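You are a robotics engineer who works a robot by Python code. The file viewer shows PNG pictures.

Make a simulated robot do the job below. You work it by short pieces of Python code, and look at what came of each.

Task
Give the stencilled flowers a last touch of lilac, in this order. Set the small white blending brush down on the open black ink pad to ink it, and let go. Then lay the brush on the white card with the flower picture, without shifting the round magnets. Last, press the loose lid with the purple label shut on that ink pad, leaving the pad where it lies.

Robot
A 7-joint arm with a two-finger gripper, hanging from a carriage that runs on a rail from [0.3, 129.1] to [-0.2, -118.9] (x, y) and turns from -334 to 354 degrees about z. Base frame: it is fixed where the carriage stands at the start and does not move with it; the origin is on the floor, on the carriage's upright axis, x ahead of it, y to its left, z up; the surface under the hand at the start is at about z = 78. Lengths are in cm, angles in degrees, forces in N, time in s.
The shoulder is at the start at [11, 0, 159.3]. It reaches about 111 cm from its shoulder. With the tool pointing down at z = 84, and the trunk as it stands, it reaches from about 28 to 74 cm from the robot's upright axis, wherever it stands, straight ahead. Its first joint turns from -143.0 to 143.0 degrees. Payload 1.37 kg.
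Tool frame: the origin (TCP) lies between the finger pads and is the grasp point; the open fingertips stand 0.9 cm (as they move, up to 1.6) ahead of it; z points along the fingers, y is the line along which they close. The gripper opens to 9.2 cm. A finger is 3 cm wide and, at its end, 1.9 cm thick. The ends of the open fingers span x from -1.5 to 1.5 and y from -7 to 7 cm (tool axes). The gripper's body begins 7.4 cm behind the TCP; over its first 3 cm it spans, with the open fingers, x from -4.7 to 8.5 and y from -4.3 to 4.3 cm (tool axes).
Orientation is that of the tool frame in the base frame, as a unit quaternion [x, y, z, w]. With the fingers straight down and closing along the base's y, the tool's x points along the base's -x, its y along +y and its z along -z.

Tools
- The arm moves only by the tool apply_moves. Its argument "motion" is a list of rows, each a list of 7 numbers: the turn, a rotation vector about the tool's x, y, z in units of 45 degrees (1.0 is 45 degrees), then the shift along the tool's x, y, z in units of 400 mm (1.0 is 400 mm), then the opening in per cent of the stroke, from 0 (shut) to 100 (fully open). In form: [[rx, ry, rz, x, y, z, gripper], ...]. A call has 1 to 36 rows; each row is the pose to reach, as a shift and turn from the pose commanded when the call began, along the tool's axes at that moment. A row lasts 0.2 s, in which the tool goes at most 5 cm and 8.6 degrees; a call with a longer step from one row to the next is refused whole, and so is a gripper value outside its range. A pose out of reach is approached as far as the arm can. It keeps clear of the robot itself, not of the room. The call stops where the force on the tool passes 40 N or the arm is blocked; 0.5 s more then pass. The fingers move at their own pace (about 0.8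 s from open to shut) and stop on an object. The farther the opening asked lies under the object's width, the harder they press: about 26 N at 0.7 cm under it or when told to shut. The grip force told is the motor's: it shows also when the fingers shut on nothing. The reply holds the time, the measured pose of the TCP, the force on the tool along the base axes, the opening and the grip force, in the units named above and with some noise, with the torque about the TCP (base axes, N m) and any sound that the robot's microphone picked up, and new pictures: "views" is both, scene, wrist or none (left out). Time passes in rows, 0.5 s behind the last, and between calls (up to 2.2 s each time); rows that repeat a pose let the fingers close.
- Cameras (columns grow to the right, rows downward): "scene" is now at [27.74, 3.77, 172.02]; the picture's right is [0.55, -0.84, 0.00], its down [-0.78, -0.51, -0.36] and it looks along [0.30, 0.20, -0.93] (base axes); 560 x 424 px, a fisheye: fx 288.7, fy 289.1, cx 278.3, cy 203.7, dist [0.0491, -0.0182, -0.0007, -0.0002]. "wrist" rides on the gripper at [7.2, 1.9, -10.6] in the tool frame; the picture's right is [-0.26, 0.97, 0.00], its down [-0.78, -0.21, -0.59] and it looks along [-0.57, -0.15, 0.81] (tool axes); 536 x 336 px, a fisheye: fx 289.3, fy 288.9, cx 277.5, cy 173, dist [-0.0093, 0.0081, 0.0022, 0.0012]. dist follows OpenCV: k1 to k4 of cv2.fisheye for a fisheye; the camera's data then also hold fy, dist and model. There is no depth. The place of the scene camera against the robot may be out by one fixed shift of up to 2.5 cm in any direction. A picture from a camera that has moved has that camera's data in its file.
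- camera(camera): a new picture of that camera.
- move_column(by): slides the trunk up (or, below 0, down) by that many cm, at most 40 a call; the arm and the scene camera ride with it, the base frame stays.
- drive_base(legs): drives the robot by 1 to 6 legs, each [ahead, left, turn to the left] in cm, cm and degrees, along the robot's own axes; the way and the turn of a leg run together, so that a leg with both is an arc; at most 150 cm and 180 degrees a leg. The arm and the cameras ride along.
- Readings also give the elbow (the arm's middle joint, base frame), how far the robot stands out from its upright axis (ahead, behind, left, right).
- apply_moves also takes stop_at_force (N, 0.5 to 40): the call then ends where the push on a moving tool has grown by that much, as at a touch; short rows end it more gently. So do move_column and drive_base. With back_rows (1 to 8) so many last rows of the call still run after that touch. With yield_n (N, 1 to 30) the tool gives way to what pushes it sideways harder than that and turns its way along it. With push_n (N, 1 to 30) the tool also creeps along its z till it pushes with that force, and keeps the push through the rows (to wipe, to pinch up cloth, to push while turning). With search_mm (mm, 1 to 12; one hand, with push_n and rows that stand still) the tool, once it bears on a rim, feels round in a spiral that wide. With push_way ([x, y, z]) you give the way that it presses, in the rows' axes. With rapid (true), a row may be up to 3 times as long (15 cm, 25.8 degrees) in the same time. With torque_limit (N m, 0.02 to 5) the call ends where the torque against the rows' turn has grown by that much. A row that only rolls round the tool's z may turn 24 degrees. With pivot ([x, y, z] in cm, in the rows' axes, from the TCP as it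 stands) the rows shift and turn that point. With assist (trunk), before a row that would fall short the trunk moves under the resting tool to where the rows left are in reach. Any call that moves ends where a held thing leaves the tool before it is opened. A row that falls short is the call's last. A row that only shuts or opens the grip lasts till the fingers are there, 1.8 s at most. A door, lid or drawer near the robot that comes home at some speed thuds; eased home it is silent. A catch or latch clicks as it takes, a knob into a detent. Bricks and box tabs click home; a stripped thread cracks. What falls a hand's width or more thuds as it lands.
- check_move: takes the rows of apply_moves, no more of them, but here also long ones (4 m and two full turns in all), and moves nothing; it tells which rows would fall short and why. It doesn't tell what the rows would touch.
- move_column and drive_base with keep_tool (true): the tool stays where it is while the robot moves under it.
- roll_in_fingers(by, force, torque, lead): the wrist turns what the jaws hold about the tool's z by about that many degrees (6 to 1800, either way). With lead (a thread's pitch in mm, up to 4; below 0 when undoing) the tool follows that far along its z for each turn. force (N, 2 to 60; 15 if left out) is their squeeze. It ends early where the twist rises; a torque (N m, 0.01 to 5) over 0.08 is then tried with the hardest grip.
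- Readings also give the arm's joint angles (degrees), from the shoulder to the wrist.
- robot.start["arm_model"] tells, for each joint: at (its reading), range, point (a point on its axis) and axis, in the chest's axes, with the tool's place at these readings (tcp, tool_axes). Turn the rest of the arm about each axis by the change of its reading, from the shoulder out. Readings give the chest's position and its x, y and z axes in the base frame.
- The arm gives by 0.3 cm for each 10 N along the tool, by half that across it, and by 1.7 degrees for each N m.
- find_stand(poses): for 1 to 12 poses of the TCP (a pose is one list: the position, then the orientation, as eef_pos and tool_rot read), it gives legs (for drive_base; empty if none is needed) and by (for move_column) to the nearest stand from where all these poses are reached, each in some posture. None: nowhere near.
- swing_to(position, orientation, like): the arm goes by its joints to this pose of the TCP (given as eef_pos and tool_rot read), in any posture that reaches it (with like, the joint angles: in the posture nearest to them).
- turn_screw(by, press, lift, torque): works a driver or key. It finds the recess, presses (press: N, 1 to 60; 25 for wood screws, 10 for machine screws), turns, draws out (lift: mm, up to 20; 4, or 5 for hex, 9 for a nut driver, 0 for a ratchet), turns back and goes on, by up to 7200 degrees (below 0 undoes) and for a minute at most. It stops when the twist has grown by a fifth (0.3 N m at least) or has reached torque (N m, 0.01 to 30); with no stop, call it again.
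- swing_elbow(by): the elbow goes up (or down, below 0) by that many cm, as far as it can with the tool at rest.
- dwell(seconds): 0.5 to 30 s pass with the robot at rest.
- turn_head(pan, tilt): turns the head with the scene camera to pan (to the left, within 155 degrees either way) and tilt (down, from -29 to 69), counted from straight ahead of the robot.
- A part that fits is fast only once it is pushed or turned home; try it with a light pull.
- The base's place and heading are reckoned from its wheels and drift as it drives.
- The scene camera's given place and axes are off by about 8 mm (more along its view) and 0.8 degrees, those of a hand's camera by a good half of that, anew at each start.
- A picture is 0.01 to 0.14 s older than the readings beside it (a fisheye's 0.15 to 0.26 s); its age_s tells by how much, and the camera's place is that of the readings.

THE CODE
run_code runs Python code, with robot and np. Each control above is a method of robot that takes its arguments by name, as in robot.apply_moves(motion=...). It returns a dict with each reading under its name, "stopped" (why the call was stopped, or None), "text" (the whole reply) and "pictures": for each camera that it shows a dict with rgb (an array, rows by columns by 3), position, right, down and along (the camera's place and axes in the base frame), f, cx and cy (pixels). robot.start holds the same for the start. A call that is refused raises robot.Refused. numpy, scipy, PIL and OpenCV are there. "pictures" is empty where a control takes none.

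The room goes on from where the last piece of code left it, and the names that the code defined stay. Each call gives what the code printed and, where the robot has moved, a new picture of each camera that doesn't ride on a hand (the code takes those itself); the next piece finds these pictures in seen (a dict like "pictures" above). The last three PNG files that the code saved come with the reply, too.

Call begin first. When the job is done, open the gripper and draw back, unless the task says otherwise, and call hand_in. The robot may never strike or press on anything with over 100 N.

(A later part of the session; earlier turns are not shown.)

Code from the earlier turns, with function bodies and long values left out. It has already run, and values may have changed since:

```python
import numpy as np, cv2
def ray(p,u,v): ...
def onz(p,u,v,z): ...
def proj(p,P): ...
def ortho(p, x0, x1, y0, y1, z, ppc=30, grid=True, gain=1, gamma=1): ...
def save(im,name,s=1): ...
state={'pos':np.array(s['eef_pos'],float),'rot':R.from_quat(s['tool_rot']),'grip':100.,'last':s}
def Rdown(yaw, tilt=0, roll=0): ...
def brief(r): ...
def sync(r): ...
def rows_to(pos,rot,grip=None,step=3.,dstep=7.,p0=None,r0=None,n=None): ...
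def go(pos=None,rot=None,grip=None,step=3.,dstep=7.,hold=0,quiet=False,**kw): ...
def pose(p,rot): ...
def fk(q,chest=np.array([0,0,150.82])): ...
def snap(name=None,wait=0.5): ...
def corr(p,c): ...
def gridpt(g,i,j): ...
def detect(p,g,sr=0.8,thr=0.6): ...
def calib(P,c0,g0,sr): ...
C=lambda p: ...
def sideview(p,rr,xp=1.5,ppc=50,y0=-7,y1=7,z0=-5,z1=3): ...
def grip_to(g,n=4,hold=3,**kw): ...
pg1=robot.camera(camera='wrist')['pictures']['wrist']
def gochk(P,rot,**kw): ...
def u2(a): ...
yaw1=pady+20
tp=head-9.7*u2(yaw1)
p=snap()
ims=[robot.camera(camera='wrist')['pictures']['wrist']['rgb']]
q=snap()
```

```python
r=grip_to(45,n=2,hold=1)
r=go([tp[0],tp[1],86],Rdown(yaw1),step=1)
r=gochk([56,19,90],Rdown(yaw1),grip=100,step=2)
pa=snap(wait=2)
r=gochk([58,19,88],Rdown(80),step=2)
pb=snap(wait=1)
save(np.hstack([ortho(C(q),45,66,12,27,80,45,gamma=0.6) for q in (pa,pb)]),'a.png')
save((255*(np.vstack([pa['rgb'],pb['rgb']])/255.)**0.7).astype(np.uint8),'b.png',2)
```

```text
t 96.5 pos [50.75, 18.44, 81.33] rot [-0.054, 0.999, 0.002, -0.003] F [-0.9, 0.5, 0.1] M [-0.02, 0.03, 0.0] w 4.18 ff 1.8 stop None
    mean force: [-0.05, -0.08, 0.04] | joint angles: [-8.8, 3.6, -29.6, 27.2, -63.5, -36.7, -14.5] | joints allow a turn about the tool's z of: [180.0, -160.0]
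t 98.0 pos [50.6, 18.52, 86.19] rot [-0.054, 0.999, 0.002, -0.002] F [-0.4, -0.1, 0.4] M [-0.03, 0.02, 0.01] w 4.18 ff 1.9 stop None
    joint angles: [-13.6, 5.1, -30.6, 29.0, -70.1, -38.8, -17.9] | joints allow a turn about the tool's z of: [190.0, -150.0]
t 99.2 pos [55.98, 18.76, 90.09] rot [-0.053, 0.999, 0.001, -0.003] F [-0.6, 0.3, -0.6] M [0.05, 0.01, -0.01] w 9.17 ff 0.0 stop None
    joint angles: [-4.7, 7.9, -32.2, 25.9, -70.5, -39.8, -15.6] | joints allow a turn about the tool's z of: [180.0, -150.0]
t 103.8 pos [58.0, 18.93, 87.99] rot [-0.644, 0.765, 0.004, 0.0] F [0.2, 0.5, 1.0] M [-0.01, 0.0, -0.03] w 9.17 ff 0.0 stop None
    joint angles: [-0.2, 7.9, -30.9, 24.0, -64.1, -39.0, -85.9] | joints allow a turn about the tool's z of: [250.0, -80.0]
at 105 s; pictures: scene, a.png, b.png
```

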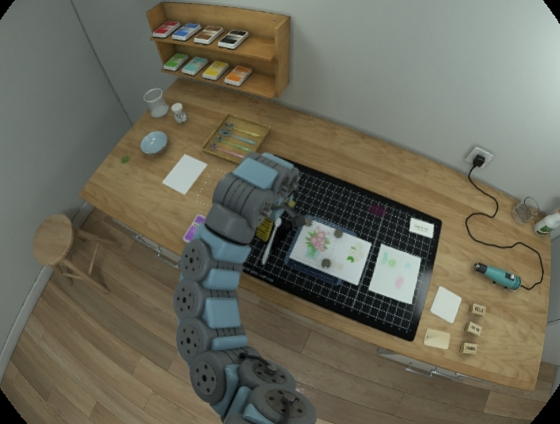

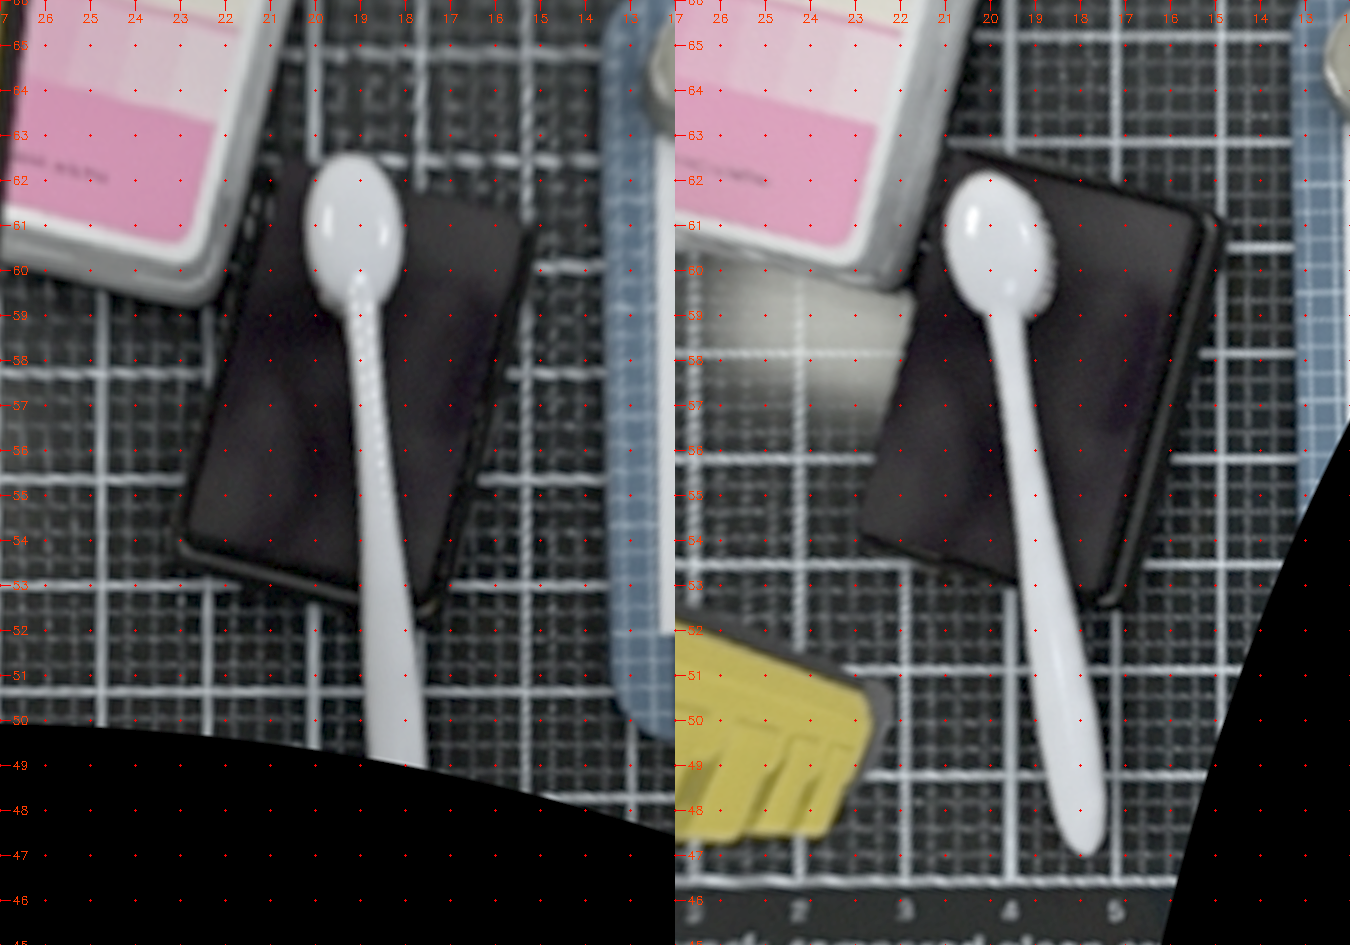

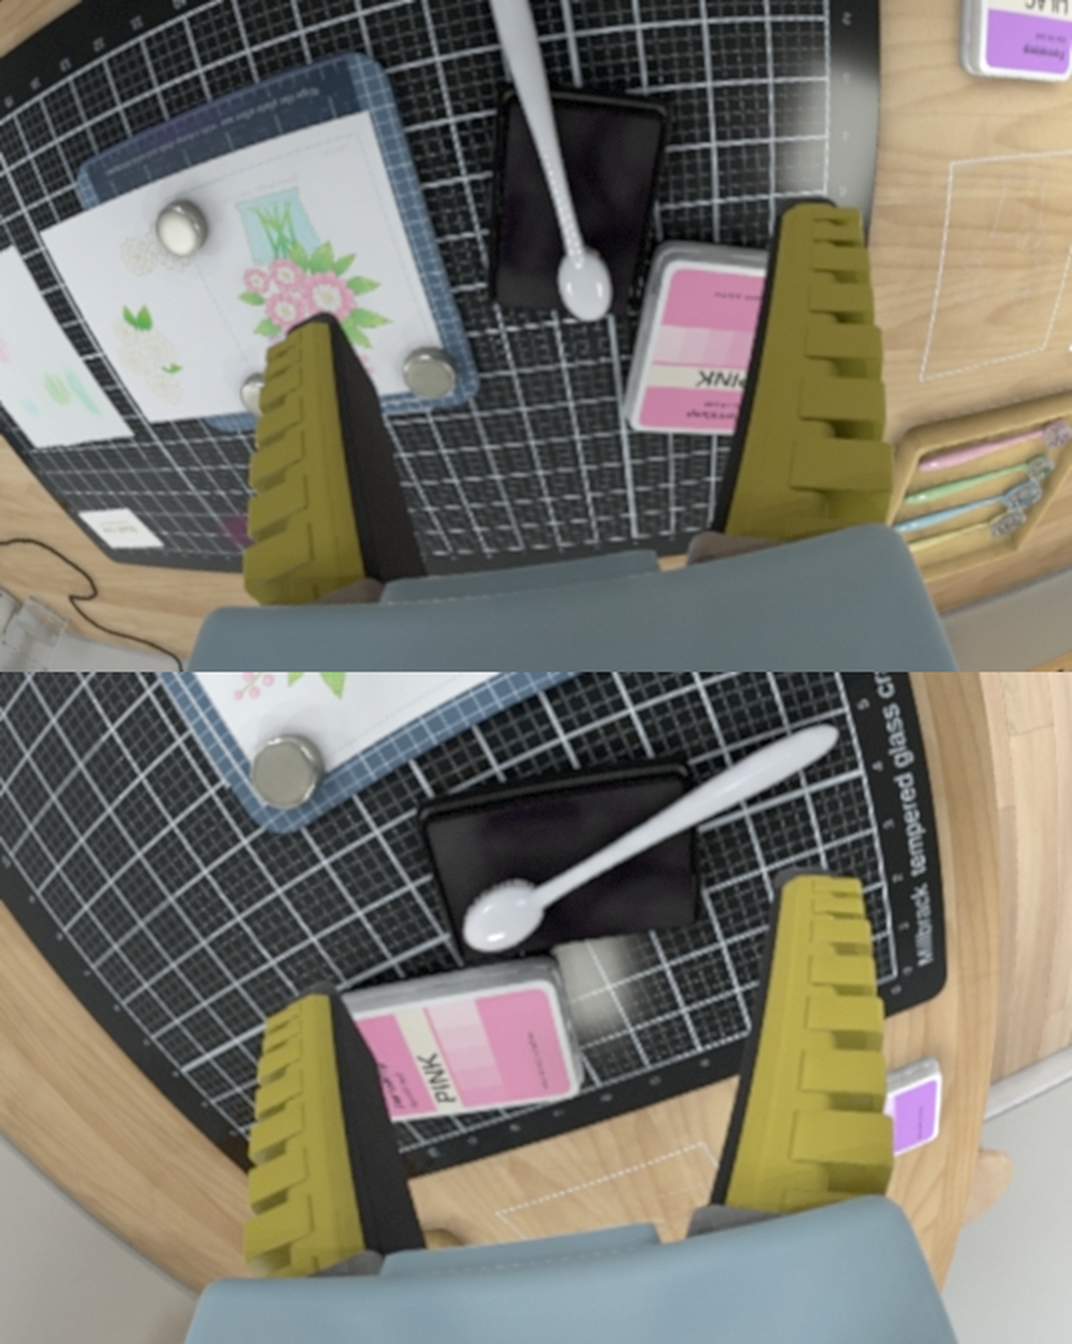

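```python
cardpics=[]
for P,yaw in [([61,6,91],80),([61,2,91],0)]:
    if gochk(P,Rdown(yaw),step=2.5,dstep=7): cardpics.append(snap())
for k,q in enumerate(cardpics): save(ortho(C(q),47,70,-13,16,78.8,45),'ab'[k]+'.png')
```

```text
t 106.4 pos [61.04, 5.99, 91.06] rot [-0.643, 0.766, 0.005, 0.002] F [0.2, 0.1, 0.1] M [0.01, -0.03, -0.03] w 9.17 ff 0.0 stop None
    joint angles: [14.6, 8.6, -33.0, 24.5, -69.6, -39.7, -103.0] | joints allow a turn about the tool's z of: [270.0, -70.0]
t 109.6 pos [60.97, 1.95, 90.98] rot [0.0, 1.0, 0.001, 0.0] F [-0.2, 0.6, 0.8] M [0.0, -0.01, -0.01] w 9.17 ff 0.0 stop None
    joint angles: [18.0, 8.5, -32.7, 25.0, -70.1, -39.7, -28.1] | joints allow a turn about the tool's z of: [200.0, -140.0]
at 110 s; pictures: scene, a.png, b.png
```

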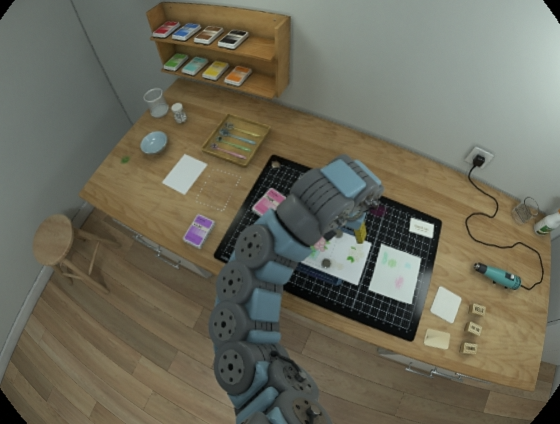

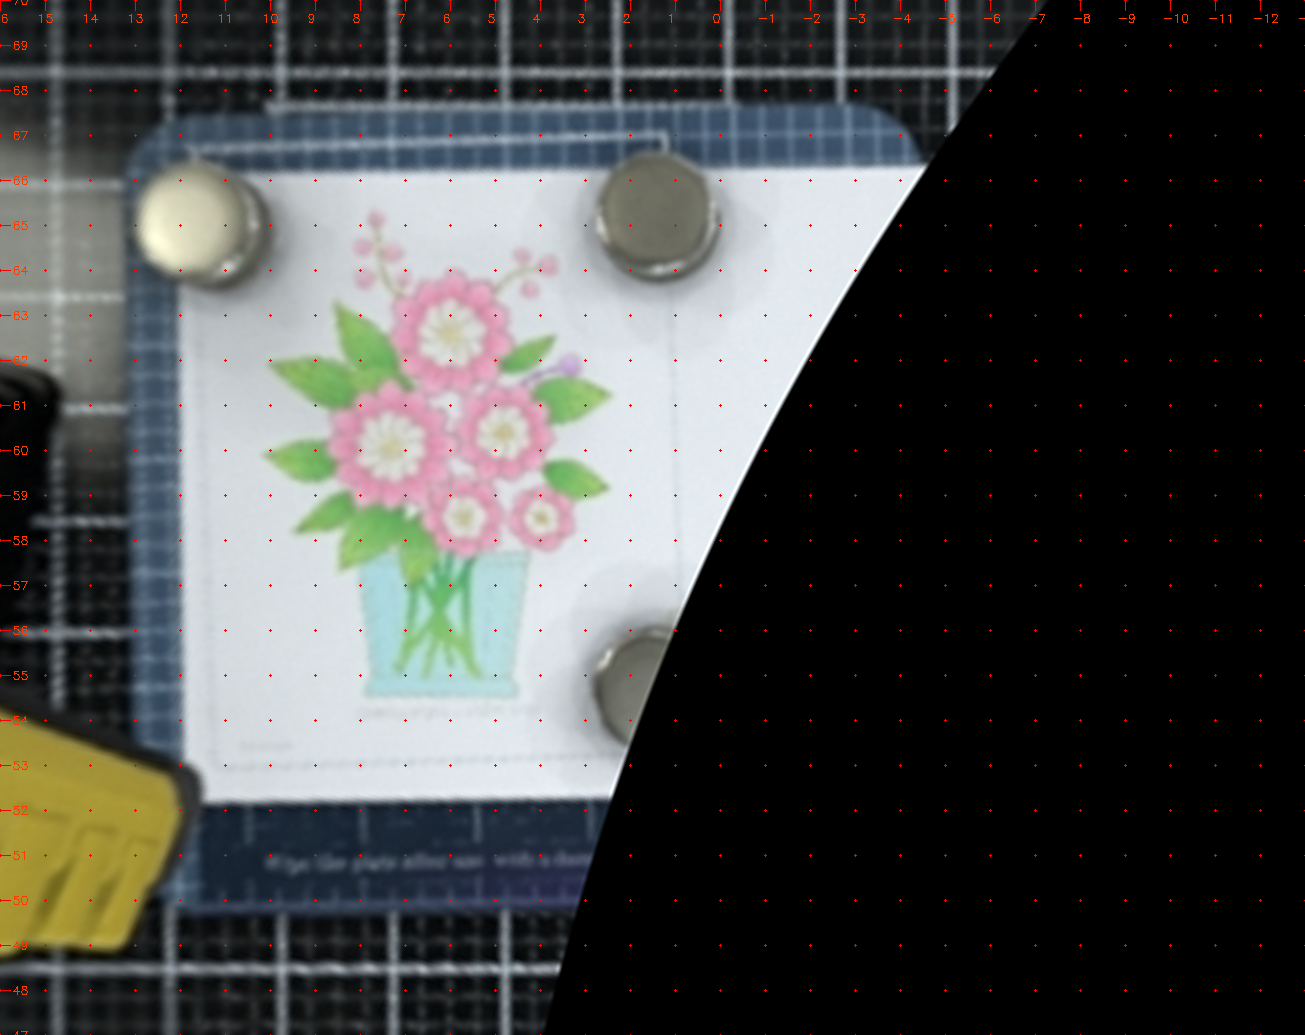

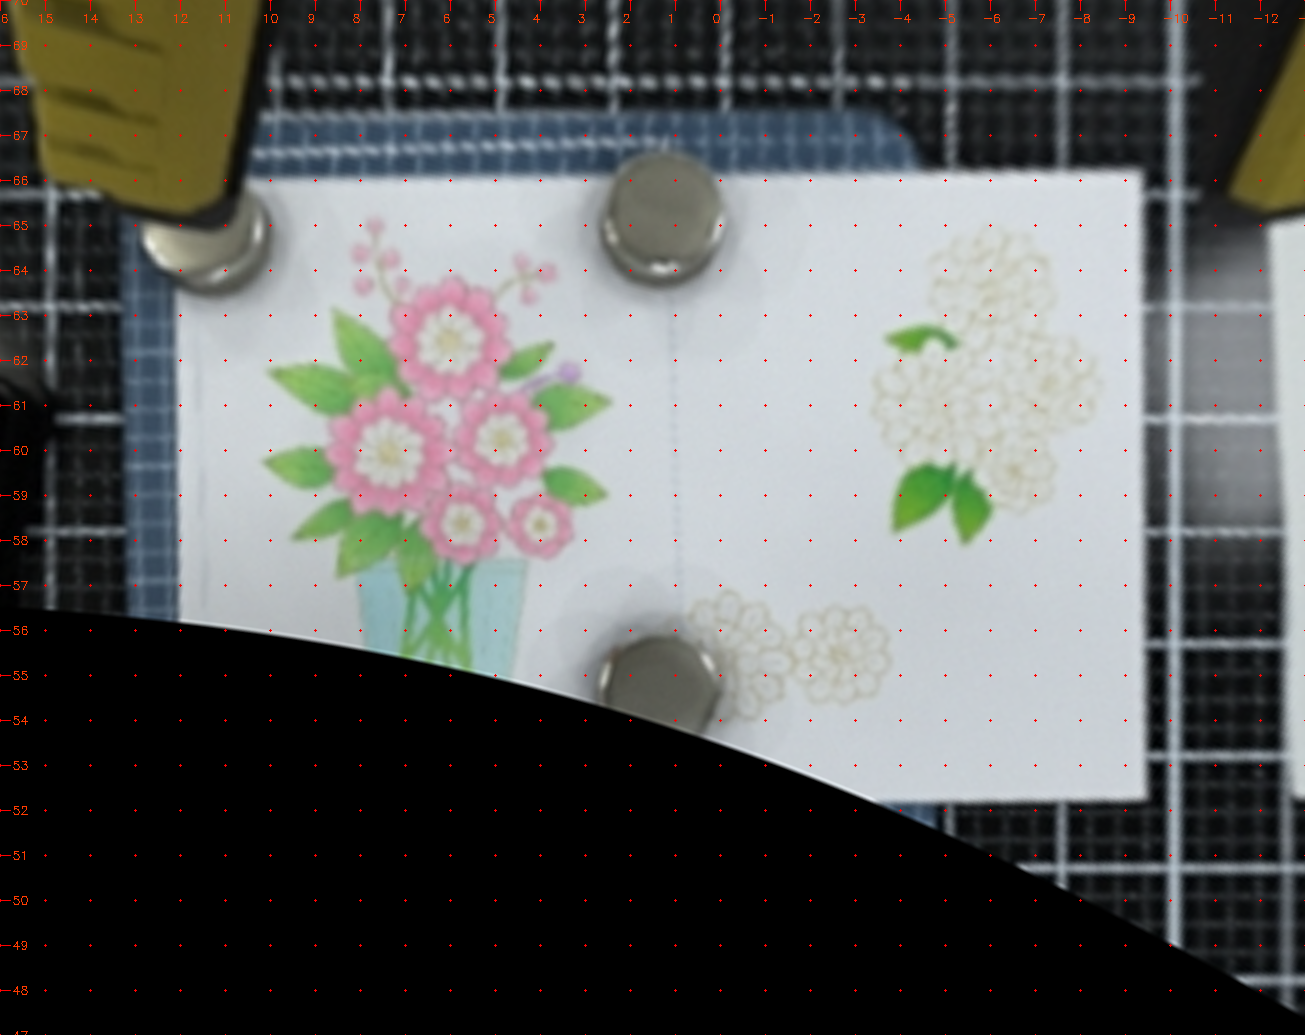

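```python
r=gochk([52,17,87],Rdown(yaw1),grip=35,step=2.5)
r=gochk([tp[0],tp[1],83.5],Rdown(yaw1),grip=28,step=1,hold=2)
pc=snap()
save(np.hstack([ortho(C(q),45,66,14,23,80.6,45,gamma=0.6) for q in (pa,pb,pc)]),'a.png')
save((255*(pc['rgb']/255.)**0.7).astype(np.uint8),'b.png',2)
print(pc['position'])
```

```text
t 112.2 pos [51.94, 16.86, 87.1] rot [-0.054, 0.999, 0.001, -0.003] F [-0.4, 1.1, -0.4] M [0.01, -0.01, 0.0] w 3.29 ff 2.8 stop None
    joint angles: [-8.7, 5.4, -33.3, 28.3, -74.9, -38.1, -21.0] | joints allow a turn about the tool's z of: [190.0, -150.0]
t 113.7 pos [50.82, 18.33, 83.65] rot [-0.054, 0.999, 0.0, -0.003] F [0.2, -0.1, 0.2] M [0.0, 0.01, 0.02] w 2.7 ff 2.8 stop None
    mean force: [0.3, 0.07, -0.09] | joint angles: [-9.6, 4.1, -31.4, 27.7, -68.7, -37.1, -16.4] | joints allow a turn about the tool's z of: [190.0, -150.0]
[43.3  19.61 94.26]
at 114 s; pictures: scene, a.png, b.png
```

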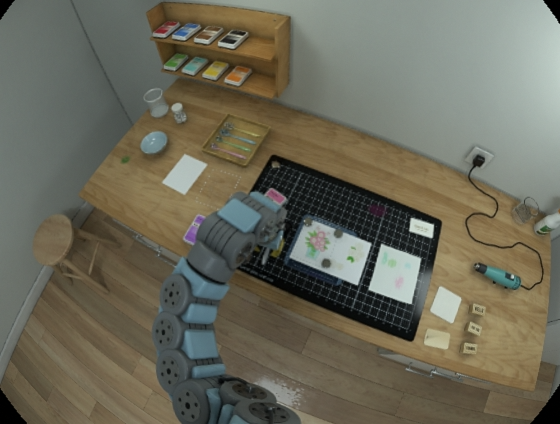

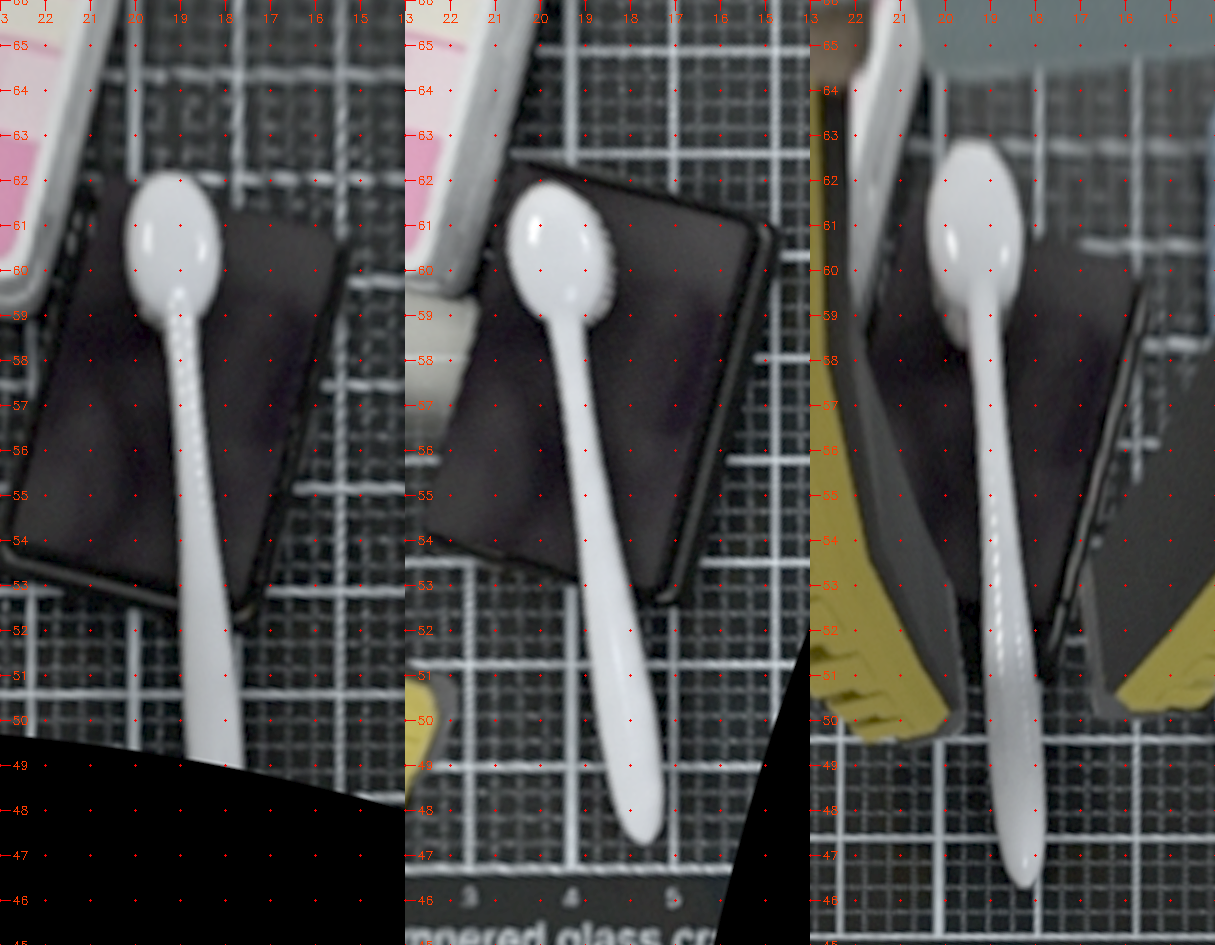

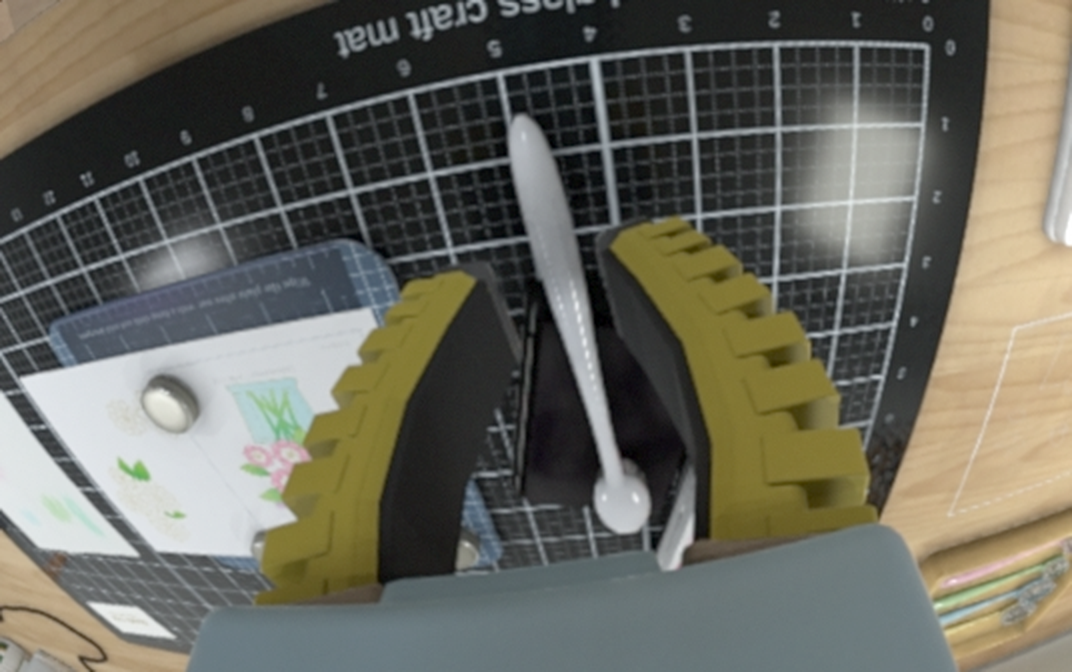

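```python
tp2=np.array([50.3,18.5])
r=go([tp2[0],tp2[1],82.2],Rdown(yaw1),step=0.7)
r=go([tp2[0],tp2[1],80.85],Rdown(yaw1),step=0.2,stop_at_force=2.5)
q0=snap()
ims=[q0['rgb']]
if not r['stopped']:
    r=grip_to(8,n=4); ims.append(robot.camera(camera='wrist')['pictures']['wrist']['rgb'])
save((255*(np.hstack([i[50:300,220:370] for i in ims])/255.)**0.6).astype(np.uint8),'a.png',4)
```

```text
t 115.0 pos [50.14, 18.33, 82.16] rot [-0.053, 0.999, 0.0, -0.004] F [-0.7, -0.2, -0.2] M [0.03, -0.03, -0.05] w 2.7 ff 3.2 stop None
    joint angles: [-9.0, 3.5, -31.5, 27.5, -67.7, -36.4, -16.0] | joints allow a turn about the tool's z of: [190.0, -160.0]
t 116.9 pos [50.3, 18.36, 81.09] rot [-0.054, 0.999, 0.001, -0.002] F [0.2, 0.9, 0.5] M [0.01, 0.0, -0.01] w 2.7 ff 2.9 stop None
    joint angles: [-7.2, 3.1, -31.3, 26.9, -66.3, -35.7, -15.1] | joints allow a turn about the tool's z of: [180.0, -160.0]
t 118.9 pos [50.28, 18.37, 81.07] rot [-0.054, 0.999, 0.001, -0.002] F [0.3, -0.2, 0.1] M [0.01, 0.05, -0.01] w 0.95 ff 7.0 stop None
    mean force: [0.01, 0.08, 0.3] | joint angles: [-7.2, 3.1, -31.3, 26.8, -66.3, -35.7, -15.1] | joints allow a turn about the tool's z of: [180.0, -160.0]
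at 119 s; pictures: scene, a.png
```

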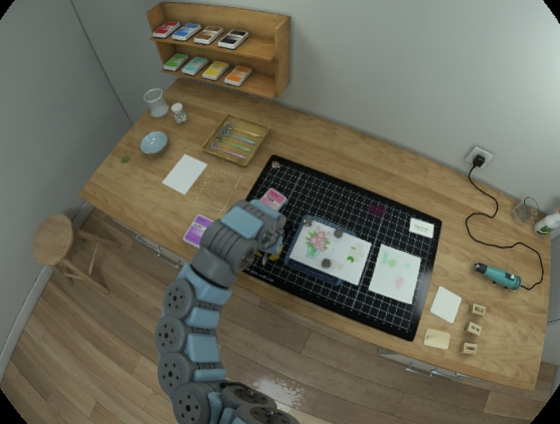

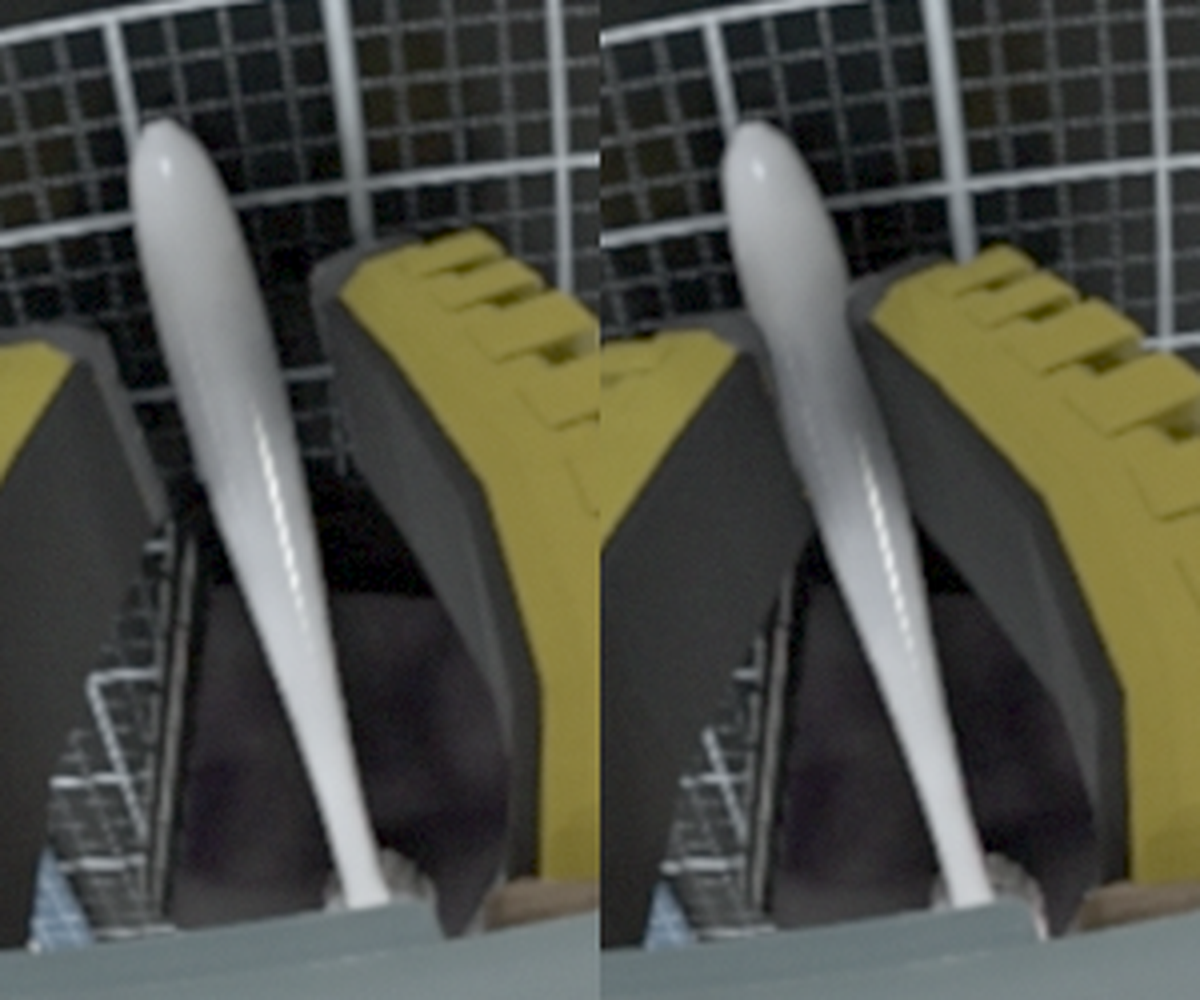

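```python
r=grip_to(4,n=1,hold=2)
ims=[robot.camera(camera='wrist')['pictures']['wrist']['rgb']]
r=go([tp2[0],tp2[1],83],Rdown(yaw1),step=0.4,hold=2)
ims.append(robot.camera(camera='wrist')['pictures']['wrist']['rgb'])
save((255*(np.hstack([i[50:300,220:370] for i in ims+[pg1['rgb']]])/255.)**0.6).astype(np.uint8),'a.png',3.3)
```

```text
t 119.9 pos [50.29, 18.37, 81.08] rot [-0.054, 0.999, 0.001, -0.002] F [0.4, 0.1, 0.4] M [-0.02, 0.0, 0.02] w 0.81 ff 12.7 stop None
    mean force: [0.31, 0.07, 0.33] | joint angles: [-7.3, 3.1, -31.3, 26.9, -66.3, -35.7, -15.1] | joints allow a turn about the tool's z of: [180.0, -160.0]
t 121.6 pos [50.37, 18.35, 83.17] rot [-0.054, 0.999, 0.0, -0.002] F [-0.1, 0.7, 0.2] M [0.0, 0.03, -0.02] w 0.77 ff 12.4 stop None
    mean force: [0.14, 0.11, 0.06] | joint angles: [-10.1, 3.8, -31.1, 27.9, -68.0, -37.0, -16.3] | joints allow a turn about the tool's z of: [190.0, -150.0]
at 122 s; pictures: scene, a.png
```

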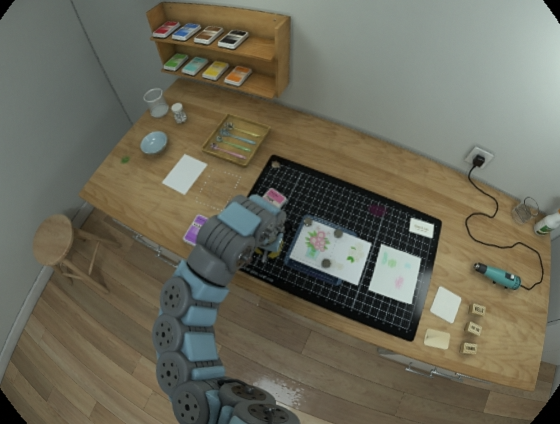

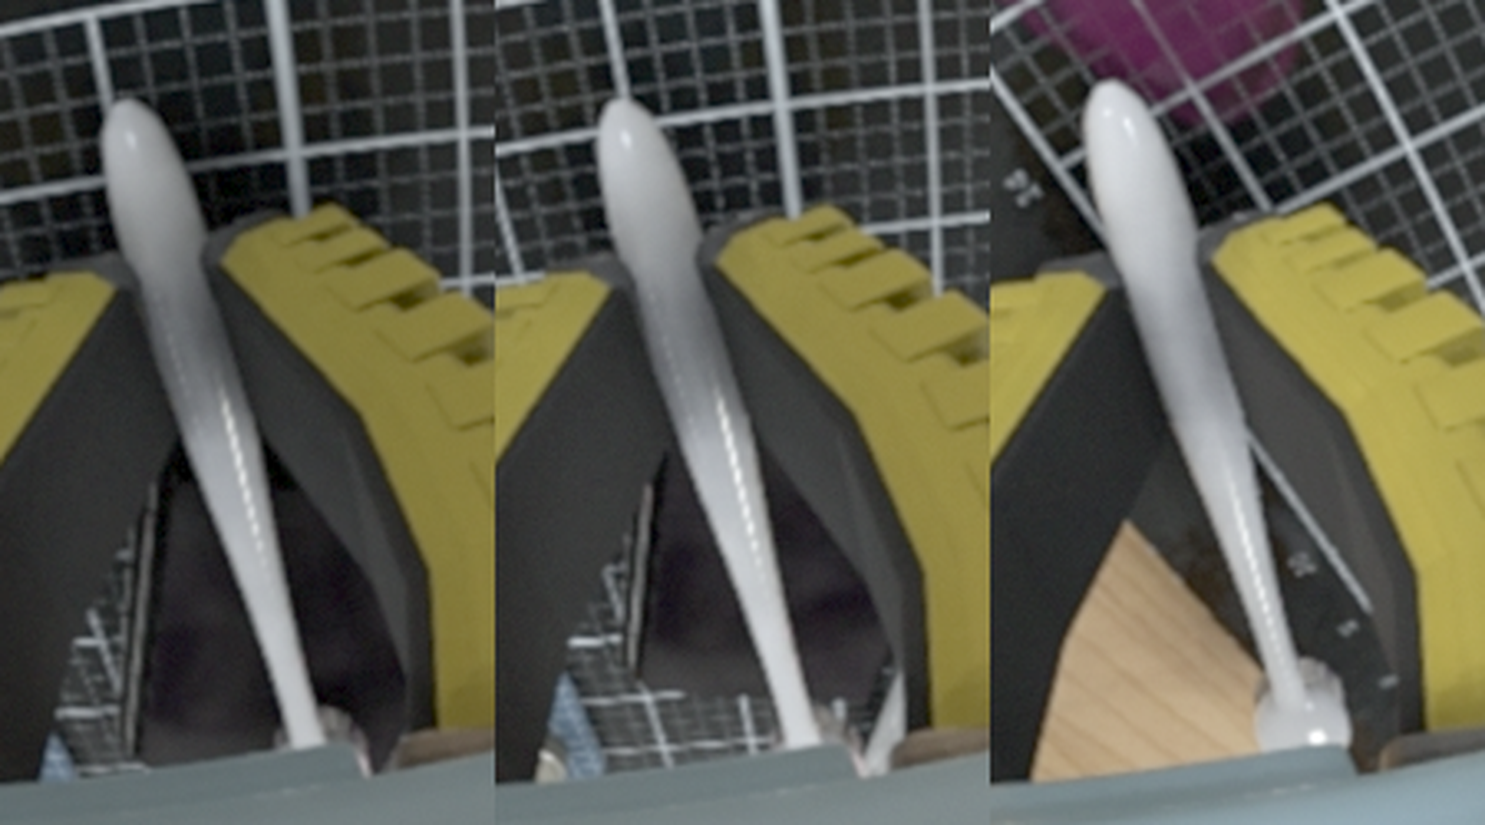

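```python
r=gochk([52,16,86],Rdown(yaw1),step=1.5)
Rc=Rdown(90,tilt=4.5)
r=gochk([59.9,-2.4,85.5],Rc,step=2,dstep=5)
r=gochk([59.9,-2.4,82],Rc,step=1,hold=1)
p=snap('a.png')
save(ortho(C(p),47,70,-13,16,78.8,40),'b.png')
```

```text
t 122.7 pos [51.84, 15.88, 86.2] rot [-0.054, 0.999, 0.001, -0.002] F [0.3, 0.4, 0.1] M [0.02, -0.02, 0.0] w 0.77 ff 12.6 stop None
    joint angles: [-10.3, 5.2, -29.4, 29.0, -68.2, -39.2, -20.8] | joints allow a turn about the tool's z of: [190.0, -150.0]
t 126.5 pos [59.99, -2.48, 85.63] rot [0.708, -0.705, 0.024, 0.029] F [-0.3, -0.4, -0.6] M [0.01, -0.01, -0.04] w 0.77 ff 12.8 stop None
    joint angles: [19.5, 6.9, -28.6, 24.7, -64.6, -37.8, -119.6] | joints allow a turn about the tool's z of: [290.0, -50.0]
t 127.8 pos [59.93, -2.54, 82.01] rot [0.707, -0.706, 0.024, 0.028] F [-0.6, 0.7, -0.7] M [-0.01, 0.01, 0.03] w 0.77 ff 12.4 stop None
    joint angles: [22.4, 6.0, -28.0, 23.3, -61.3, -36.1, -116.8] | joints allow a turn about the tool's z of: [290.0, -60.0]
at 128 s; pictures: scene, a.png, b.png
```

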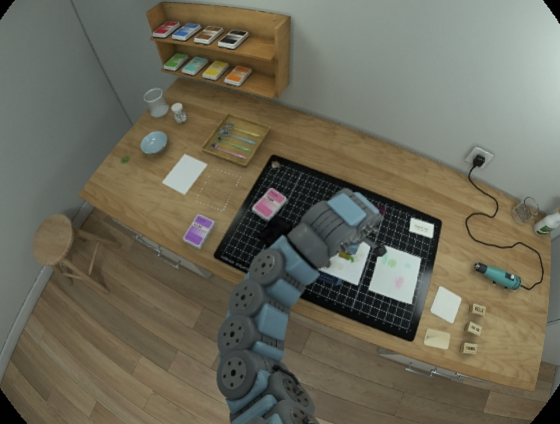

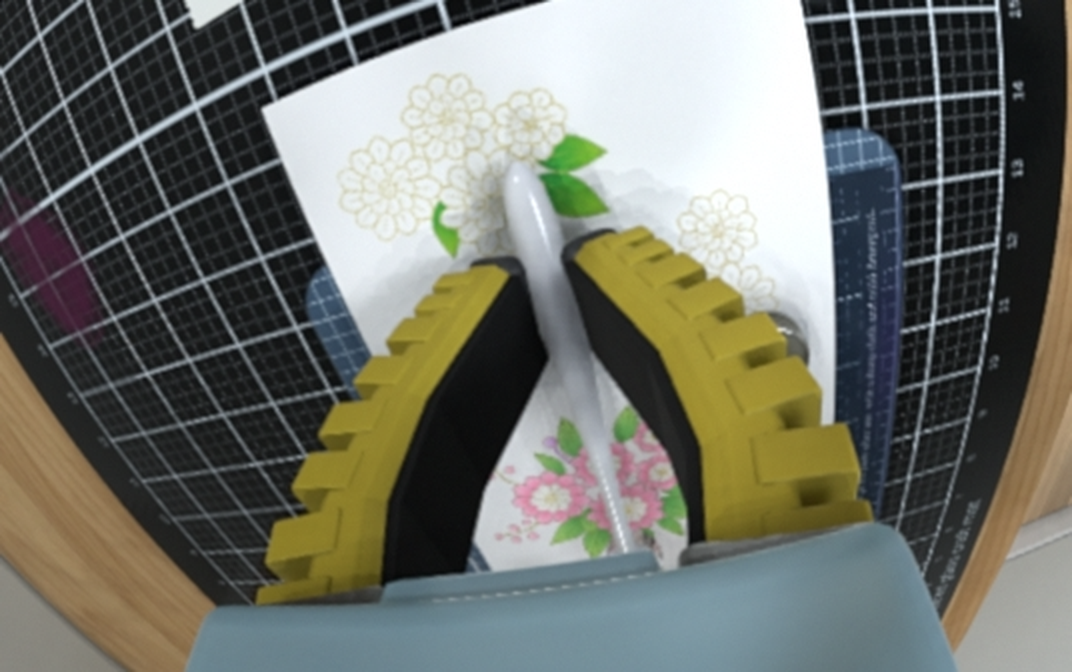

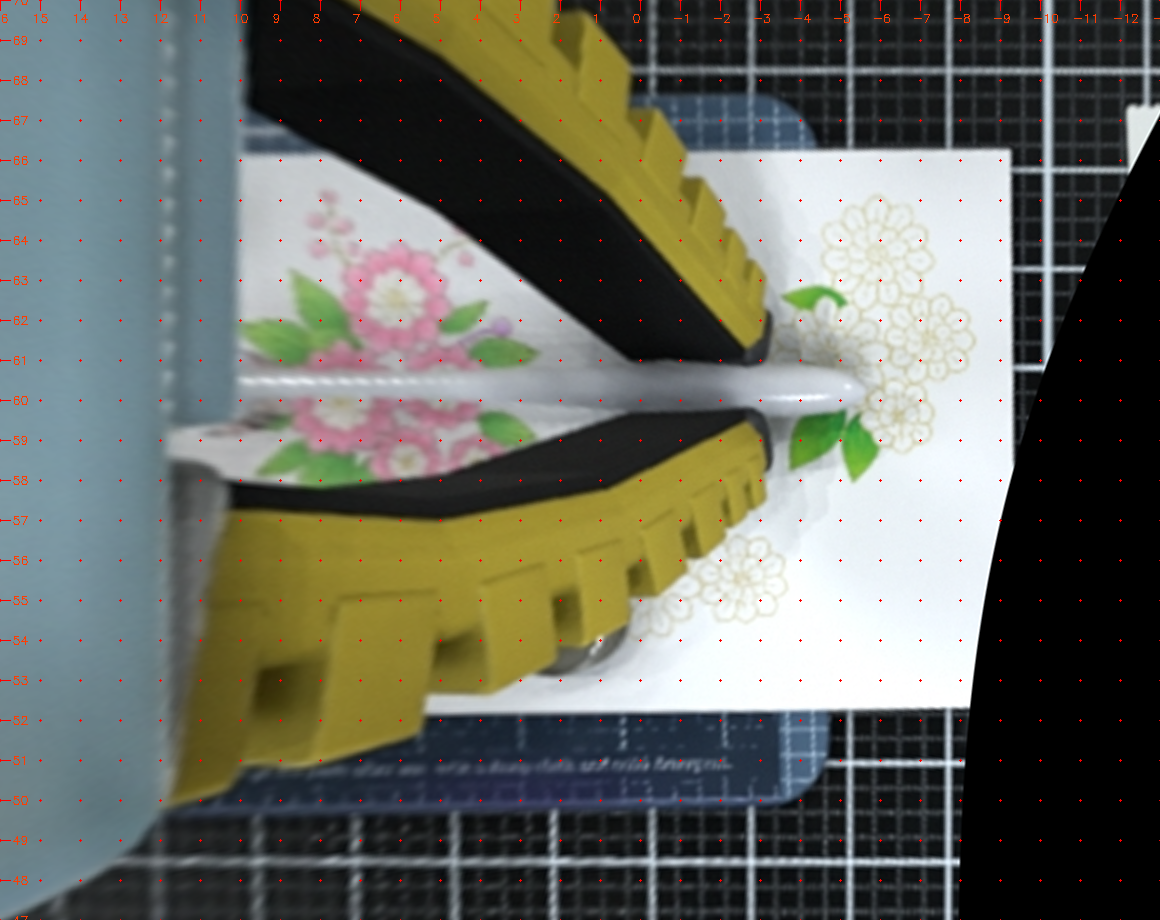

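```python
r=go([59.9,-2.4,81.1],Rc,step=0.3)
r=go([59.9,-2.4,80.0],Rc,step=0.08,stop_at_force=2.5)
rr=robot.dwell(seconds=1); brief(rr)
p=snap('a.png')
```

```text
t 129.6 pos [59.87, -2.38, 80.96] rot [0.708, -0.705, 0.025, 0.028] F [0.2, 0.5, 0.3] M [-0.04, -0.02, 0.0] w 0.77 ff 12.0 stop None
    joint angles: [22.9, 5.8, -27.9, 23.1, -60.6, -35.7, -116.3] | joints allow a turn about the tool's z of: [280.0, -60.0]
t 132.0 pos [59.88, -2.56, 80.65] rot [0.707, -0.706, 0.025, 0.029] F [0.2, 1.2, 1.5] M [-0.02, -0.03, 0.02] w 0.8 ff 12.9 stop stopped in row 10: the force on the tool changed by as much as was asked; the commanded pose now lies on the row's line, as far along as the tool got
    joint angles: [23.4, 5.7, -27.7, 22.8, -60.0, -35.5, -116.0] | joints allow a turn about the tool's z of: [280.0, -60.0] | stopped in row 10: the force on the tool changed by as much as was asked; the commanded pose now lies on the row's line, as far along as the tool got
t 133.0 pos [59.88, -2.56, 80.65] rot [0.707, -0.706, 0.024, 0.029] F [0.2, -0.1, 0.2] M [-0.03, -0.03, -0.03] w 0.8 ff 13.1 stop None
    mean force: [-0.06, 0.22, 0.8] | joint angles: [23.4, 5.7, -27.7, 22.8, -60.0, -35.5, -116.0]
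at 133 s; pictures: scene, a.png
```

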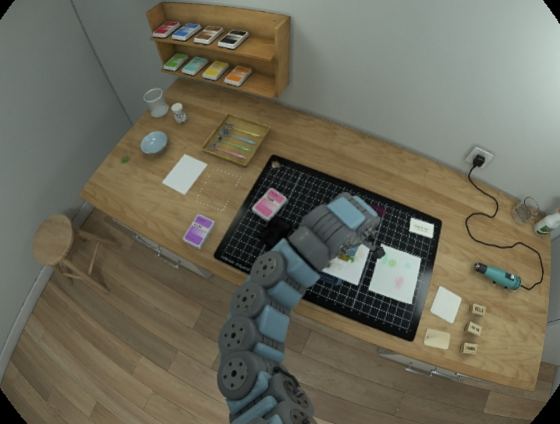

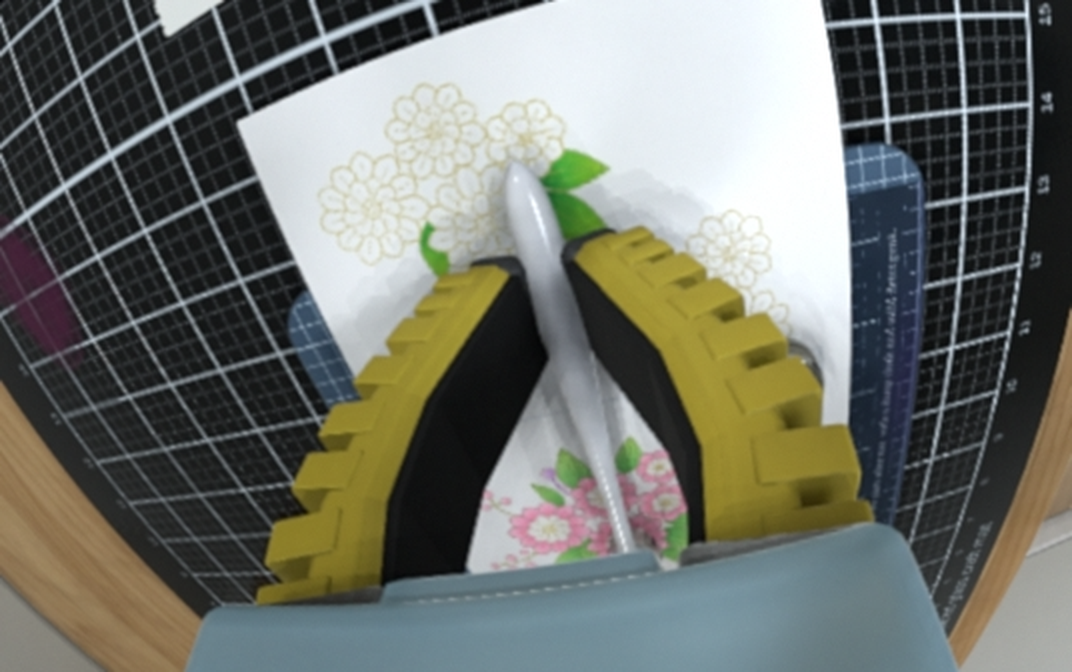

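```python
P=state['pos'].copy()
r=go(P+[0,0,0.15],step=0.15,hold=1)
r=grip_to(16,n=3,hold=2)
r=grip_to(27,n=3,hold=2)
p=snap('a.png')
r=go(P+[0,0,5],step=0.8)
r=gochk([61,3,91],Rdown(80),grip=100,step=2)
pk=snap()
save(ortho(C(pk),47,70,-13,16,78.8,40),'b.png')
```

```text
t 134.2 pos [59.85, -2.42, 80.81] rot [0.708, -0.705, 0.024, 0.029] F [0.3, -0.3, 0.3] M [-0.03, -0.01, 0.0] w 0.78 ff 12.4 stop None
    joint angles: [25.9, 5.4, -29.8, 22.3, -63.6, -34.8, -116.5] | joints allow a turn about the tool's z of: [280.0, -60.0]
t 135.3 pos [59.83, -2.43, 80.81] rot [0.708, -0.705, 0.024, 0.029] F [0.1, -0.2, 0.1] M [0.02, -0.02, 0.04] w 1.65 ff 3.3 stop None
    mean force: [0.05, 0.08, -0.2] | joint angles: [25.8, 5.5, -29.7, 22.3, -63.5, -34.8, -116.5] | joints allow a turn about the tool's z of: [280.0, -60.0]
t 136.8 pos [59.84, -2.43, 80.82] rot [0.708, -0.705, 0.024, 0.029] F [-0.3, -0.1, 0.1] M [0.01, -0.01, 0.0] w 2.61 ff 2.9 stop None
    mean force: [-0.1, -0.06, 0.08] | joint angles: [25.8, 5.5, -29.7, 22.3, -63.5, -34.8, -116.5] | joints allow a turn about the tool's z of: [280.0, -60.0]
t 139.2 pos [60.05, -2.43, 85.61] rot [0.707, -0.706, 0.026, 0.028] F [0.5, -0.1, -0.4] M [0.0, 0.0, -0.03] w 2.61 ff 2.9 stop None
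    joint angles: [20.5, 6.7, -29.9, 24.5, -66.8, -37.3, -119.8] | joints allow a turn about the tool's z of: [290.0, -50.0]
t 140.5 pos [60.89, 3.18, 91.13] rot [-0.644, 0.765, -0.001, 0.001] F [0.2, -0.4, 0.1] M [-0.02, -0.02, 0.0] w 9.2 ff 0.1 stop None
    joint angles: [16.4, 8.4, -32.8, 25.0, -70.2, -39.6, -106.7] | joints allow a turn about the tool's z of: [270.0, -60.0]
at 141 s; pictures: scene, a.png, b.png
```

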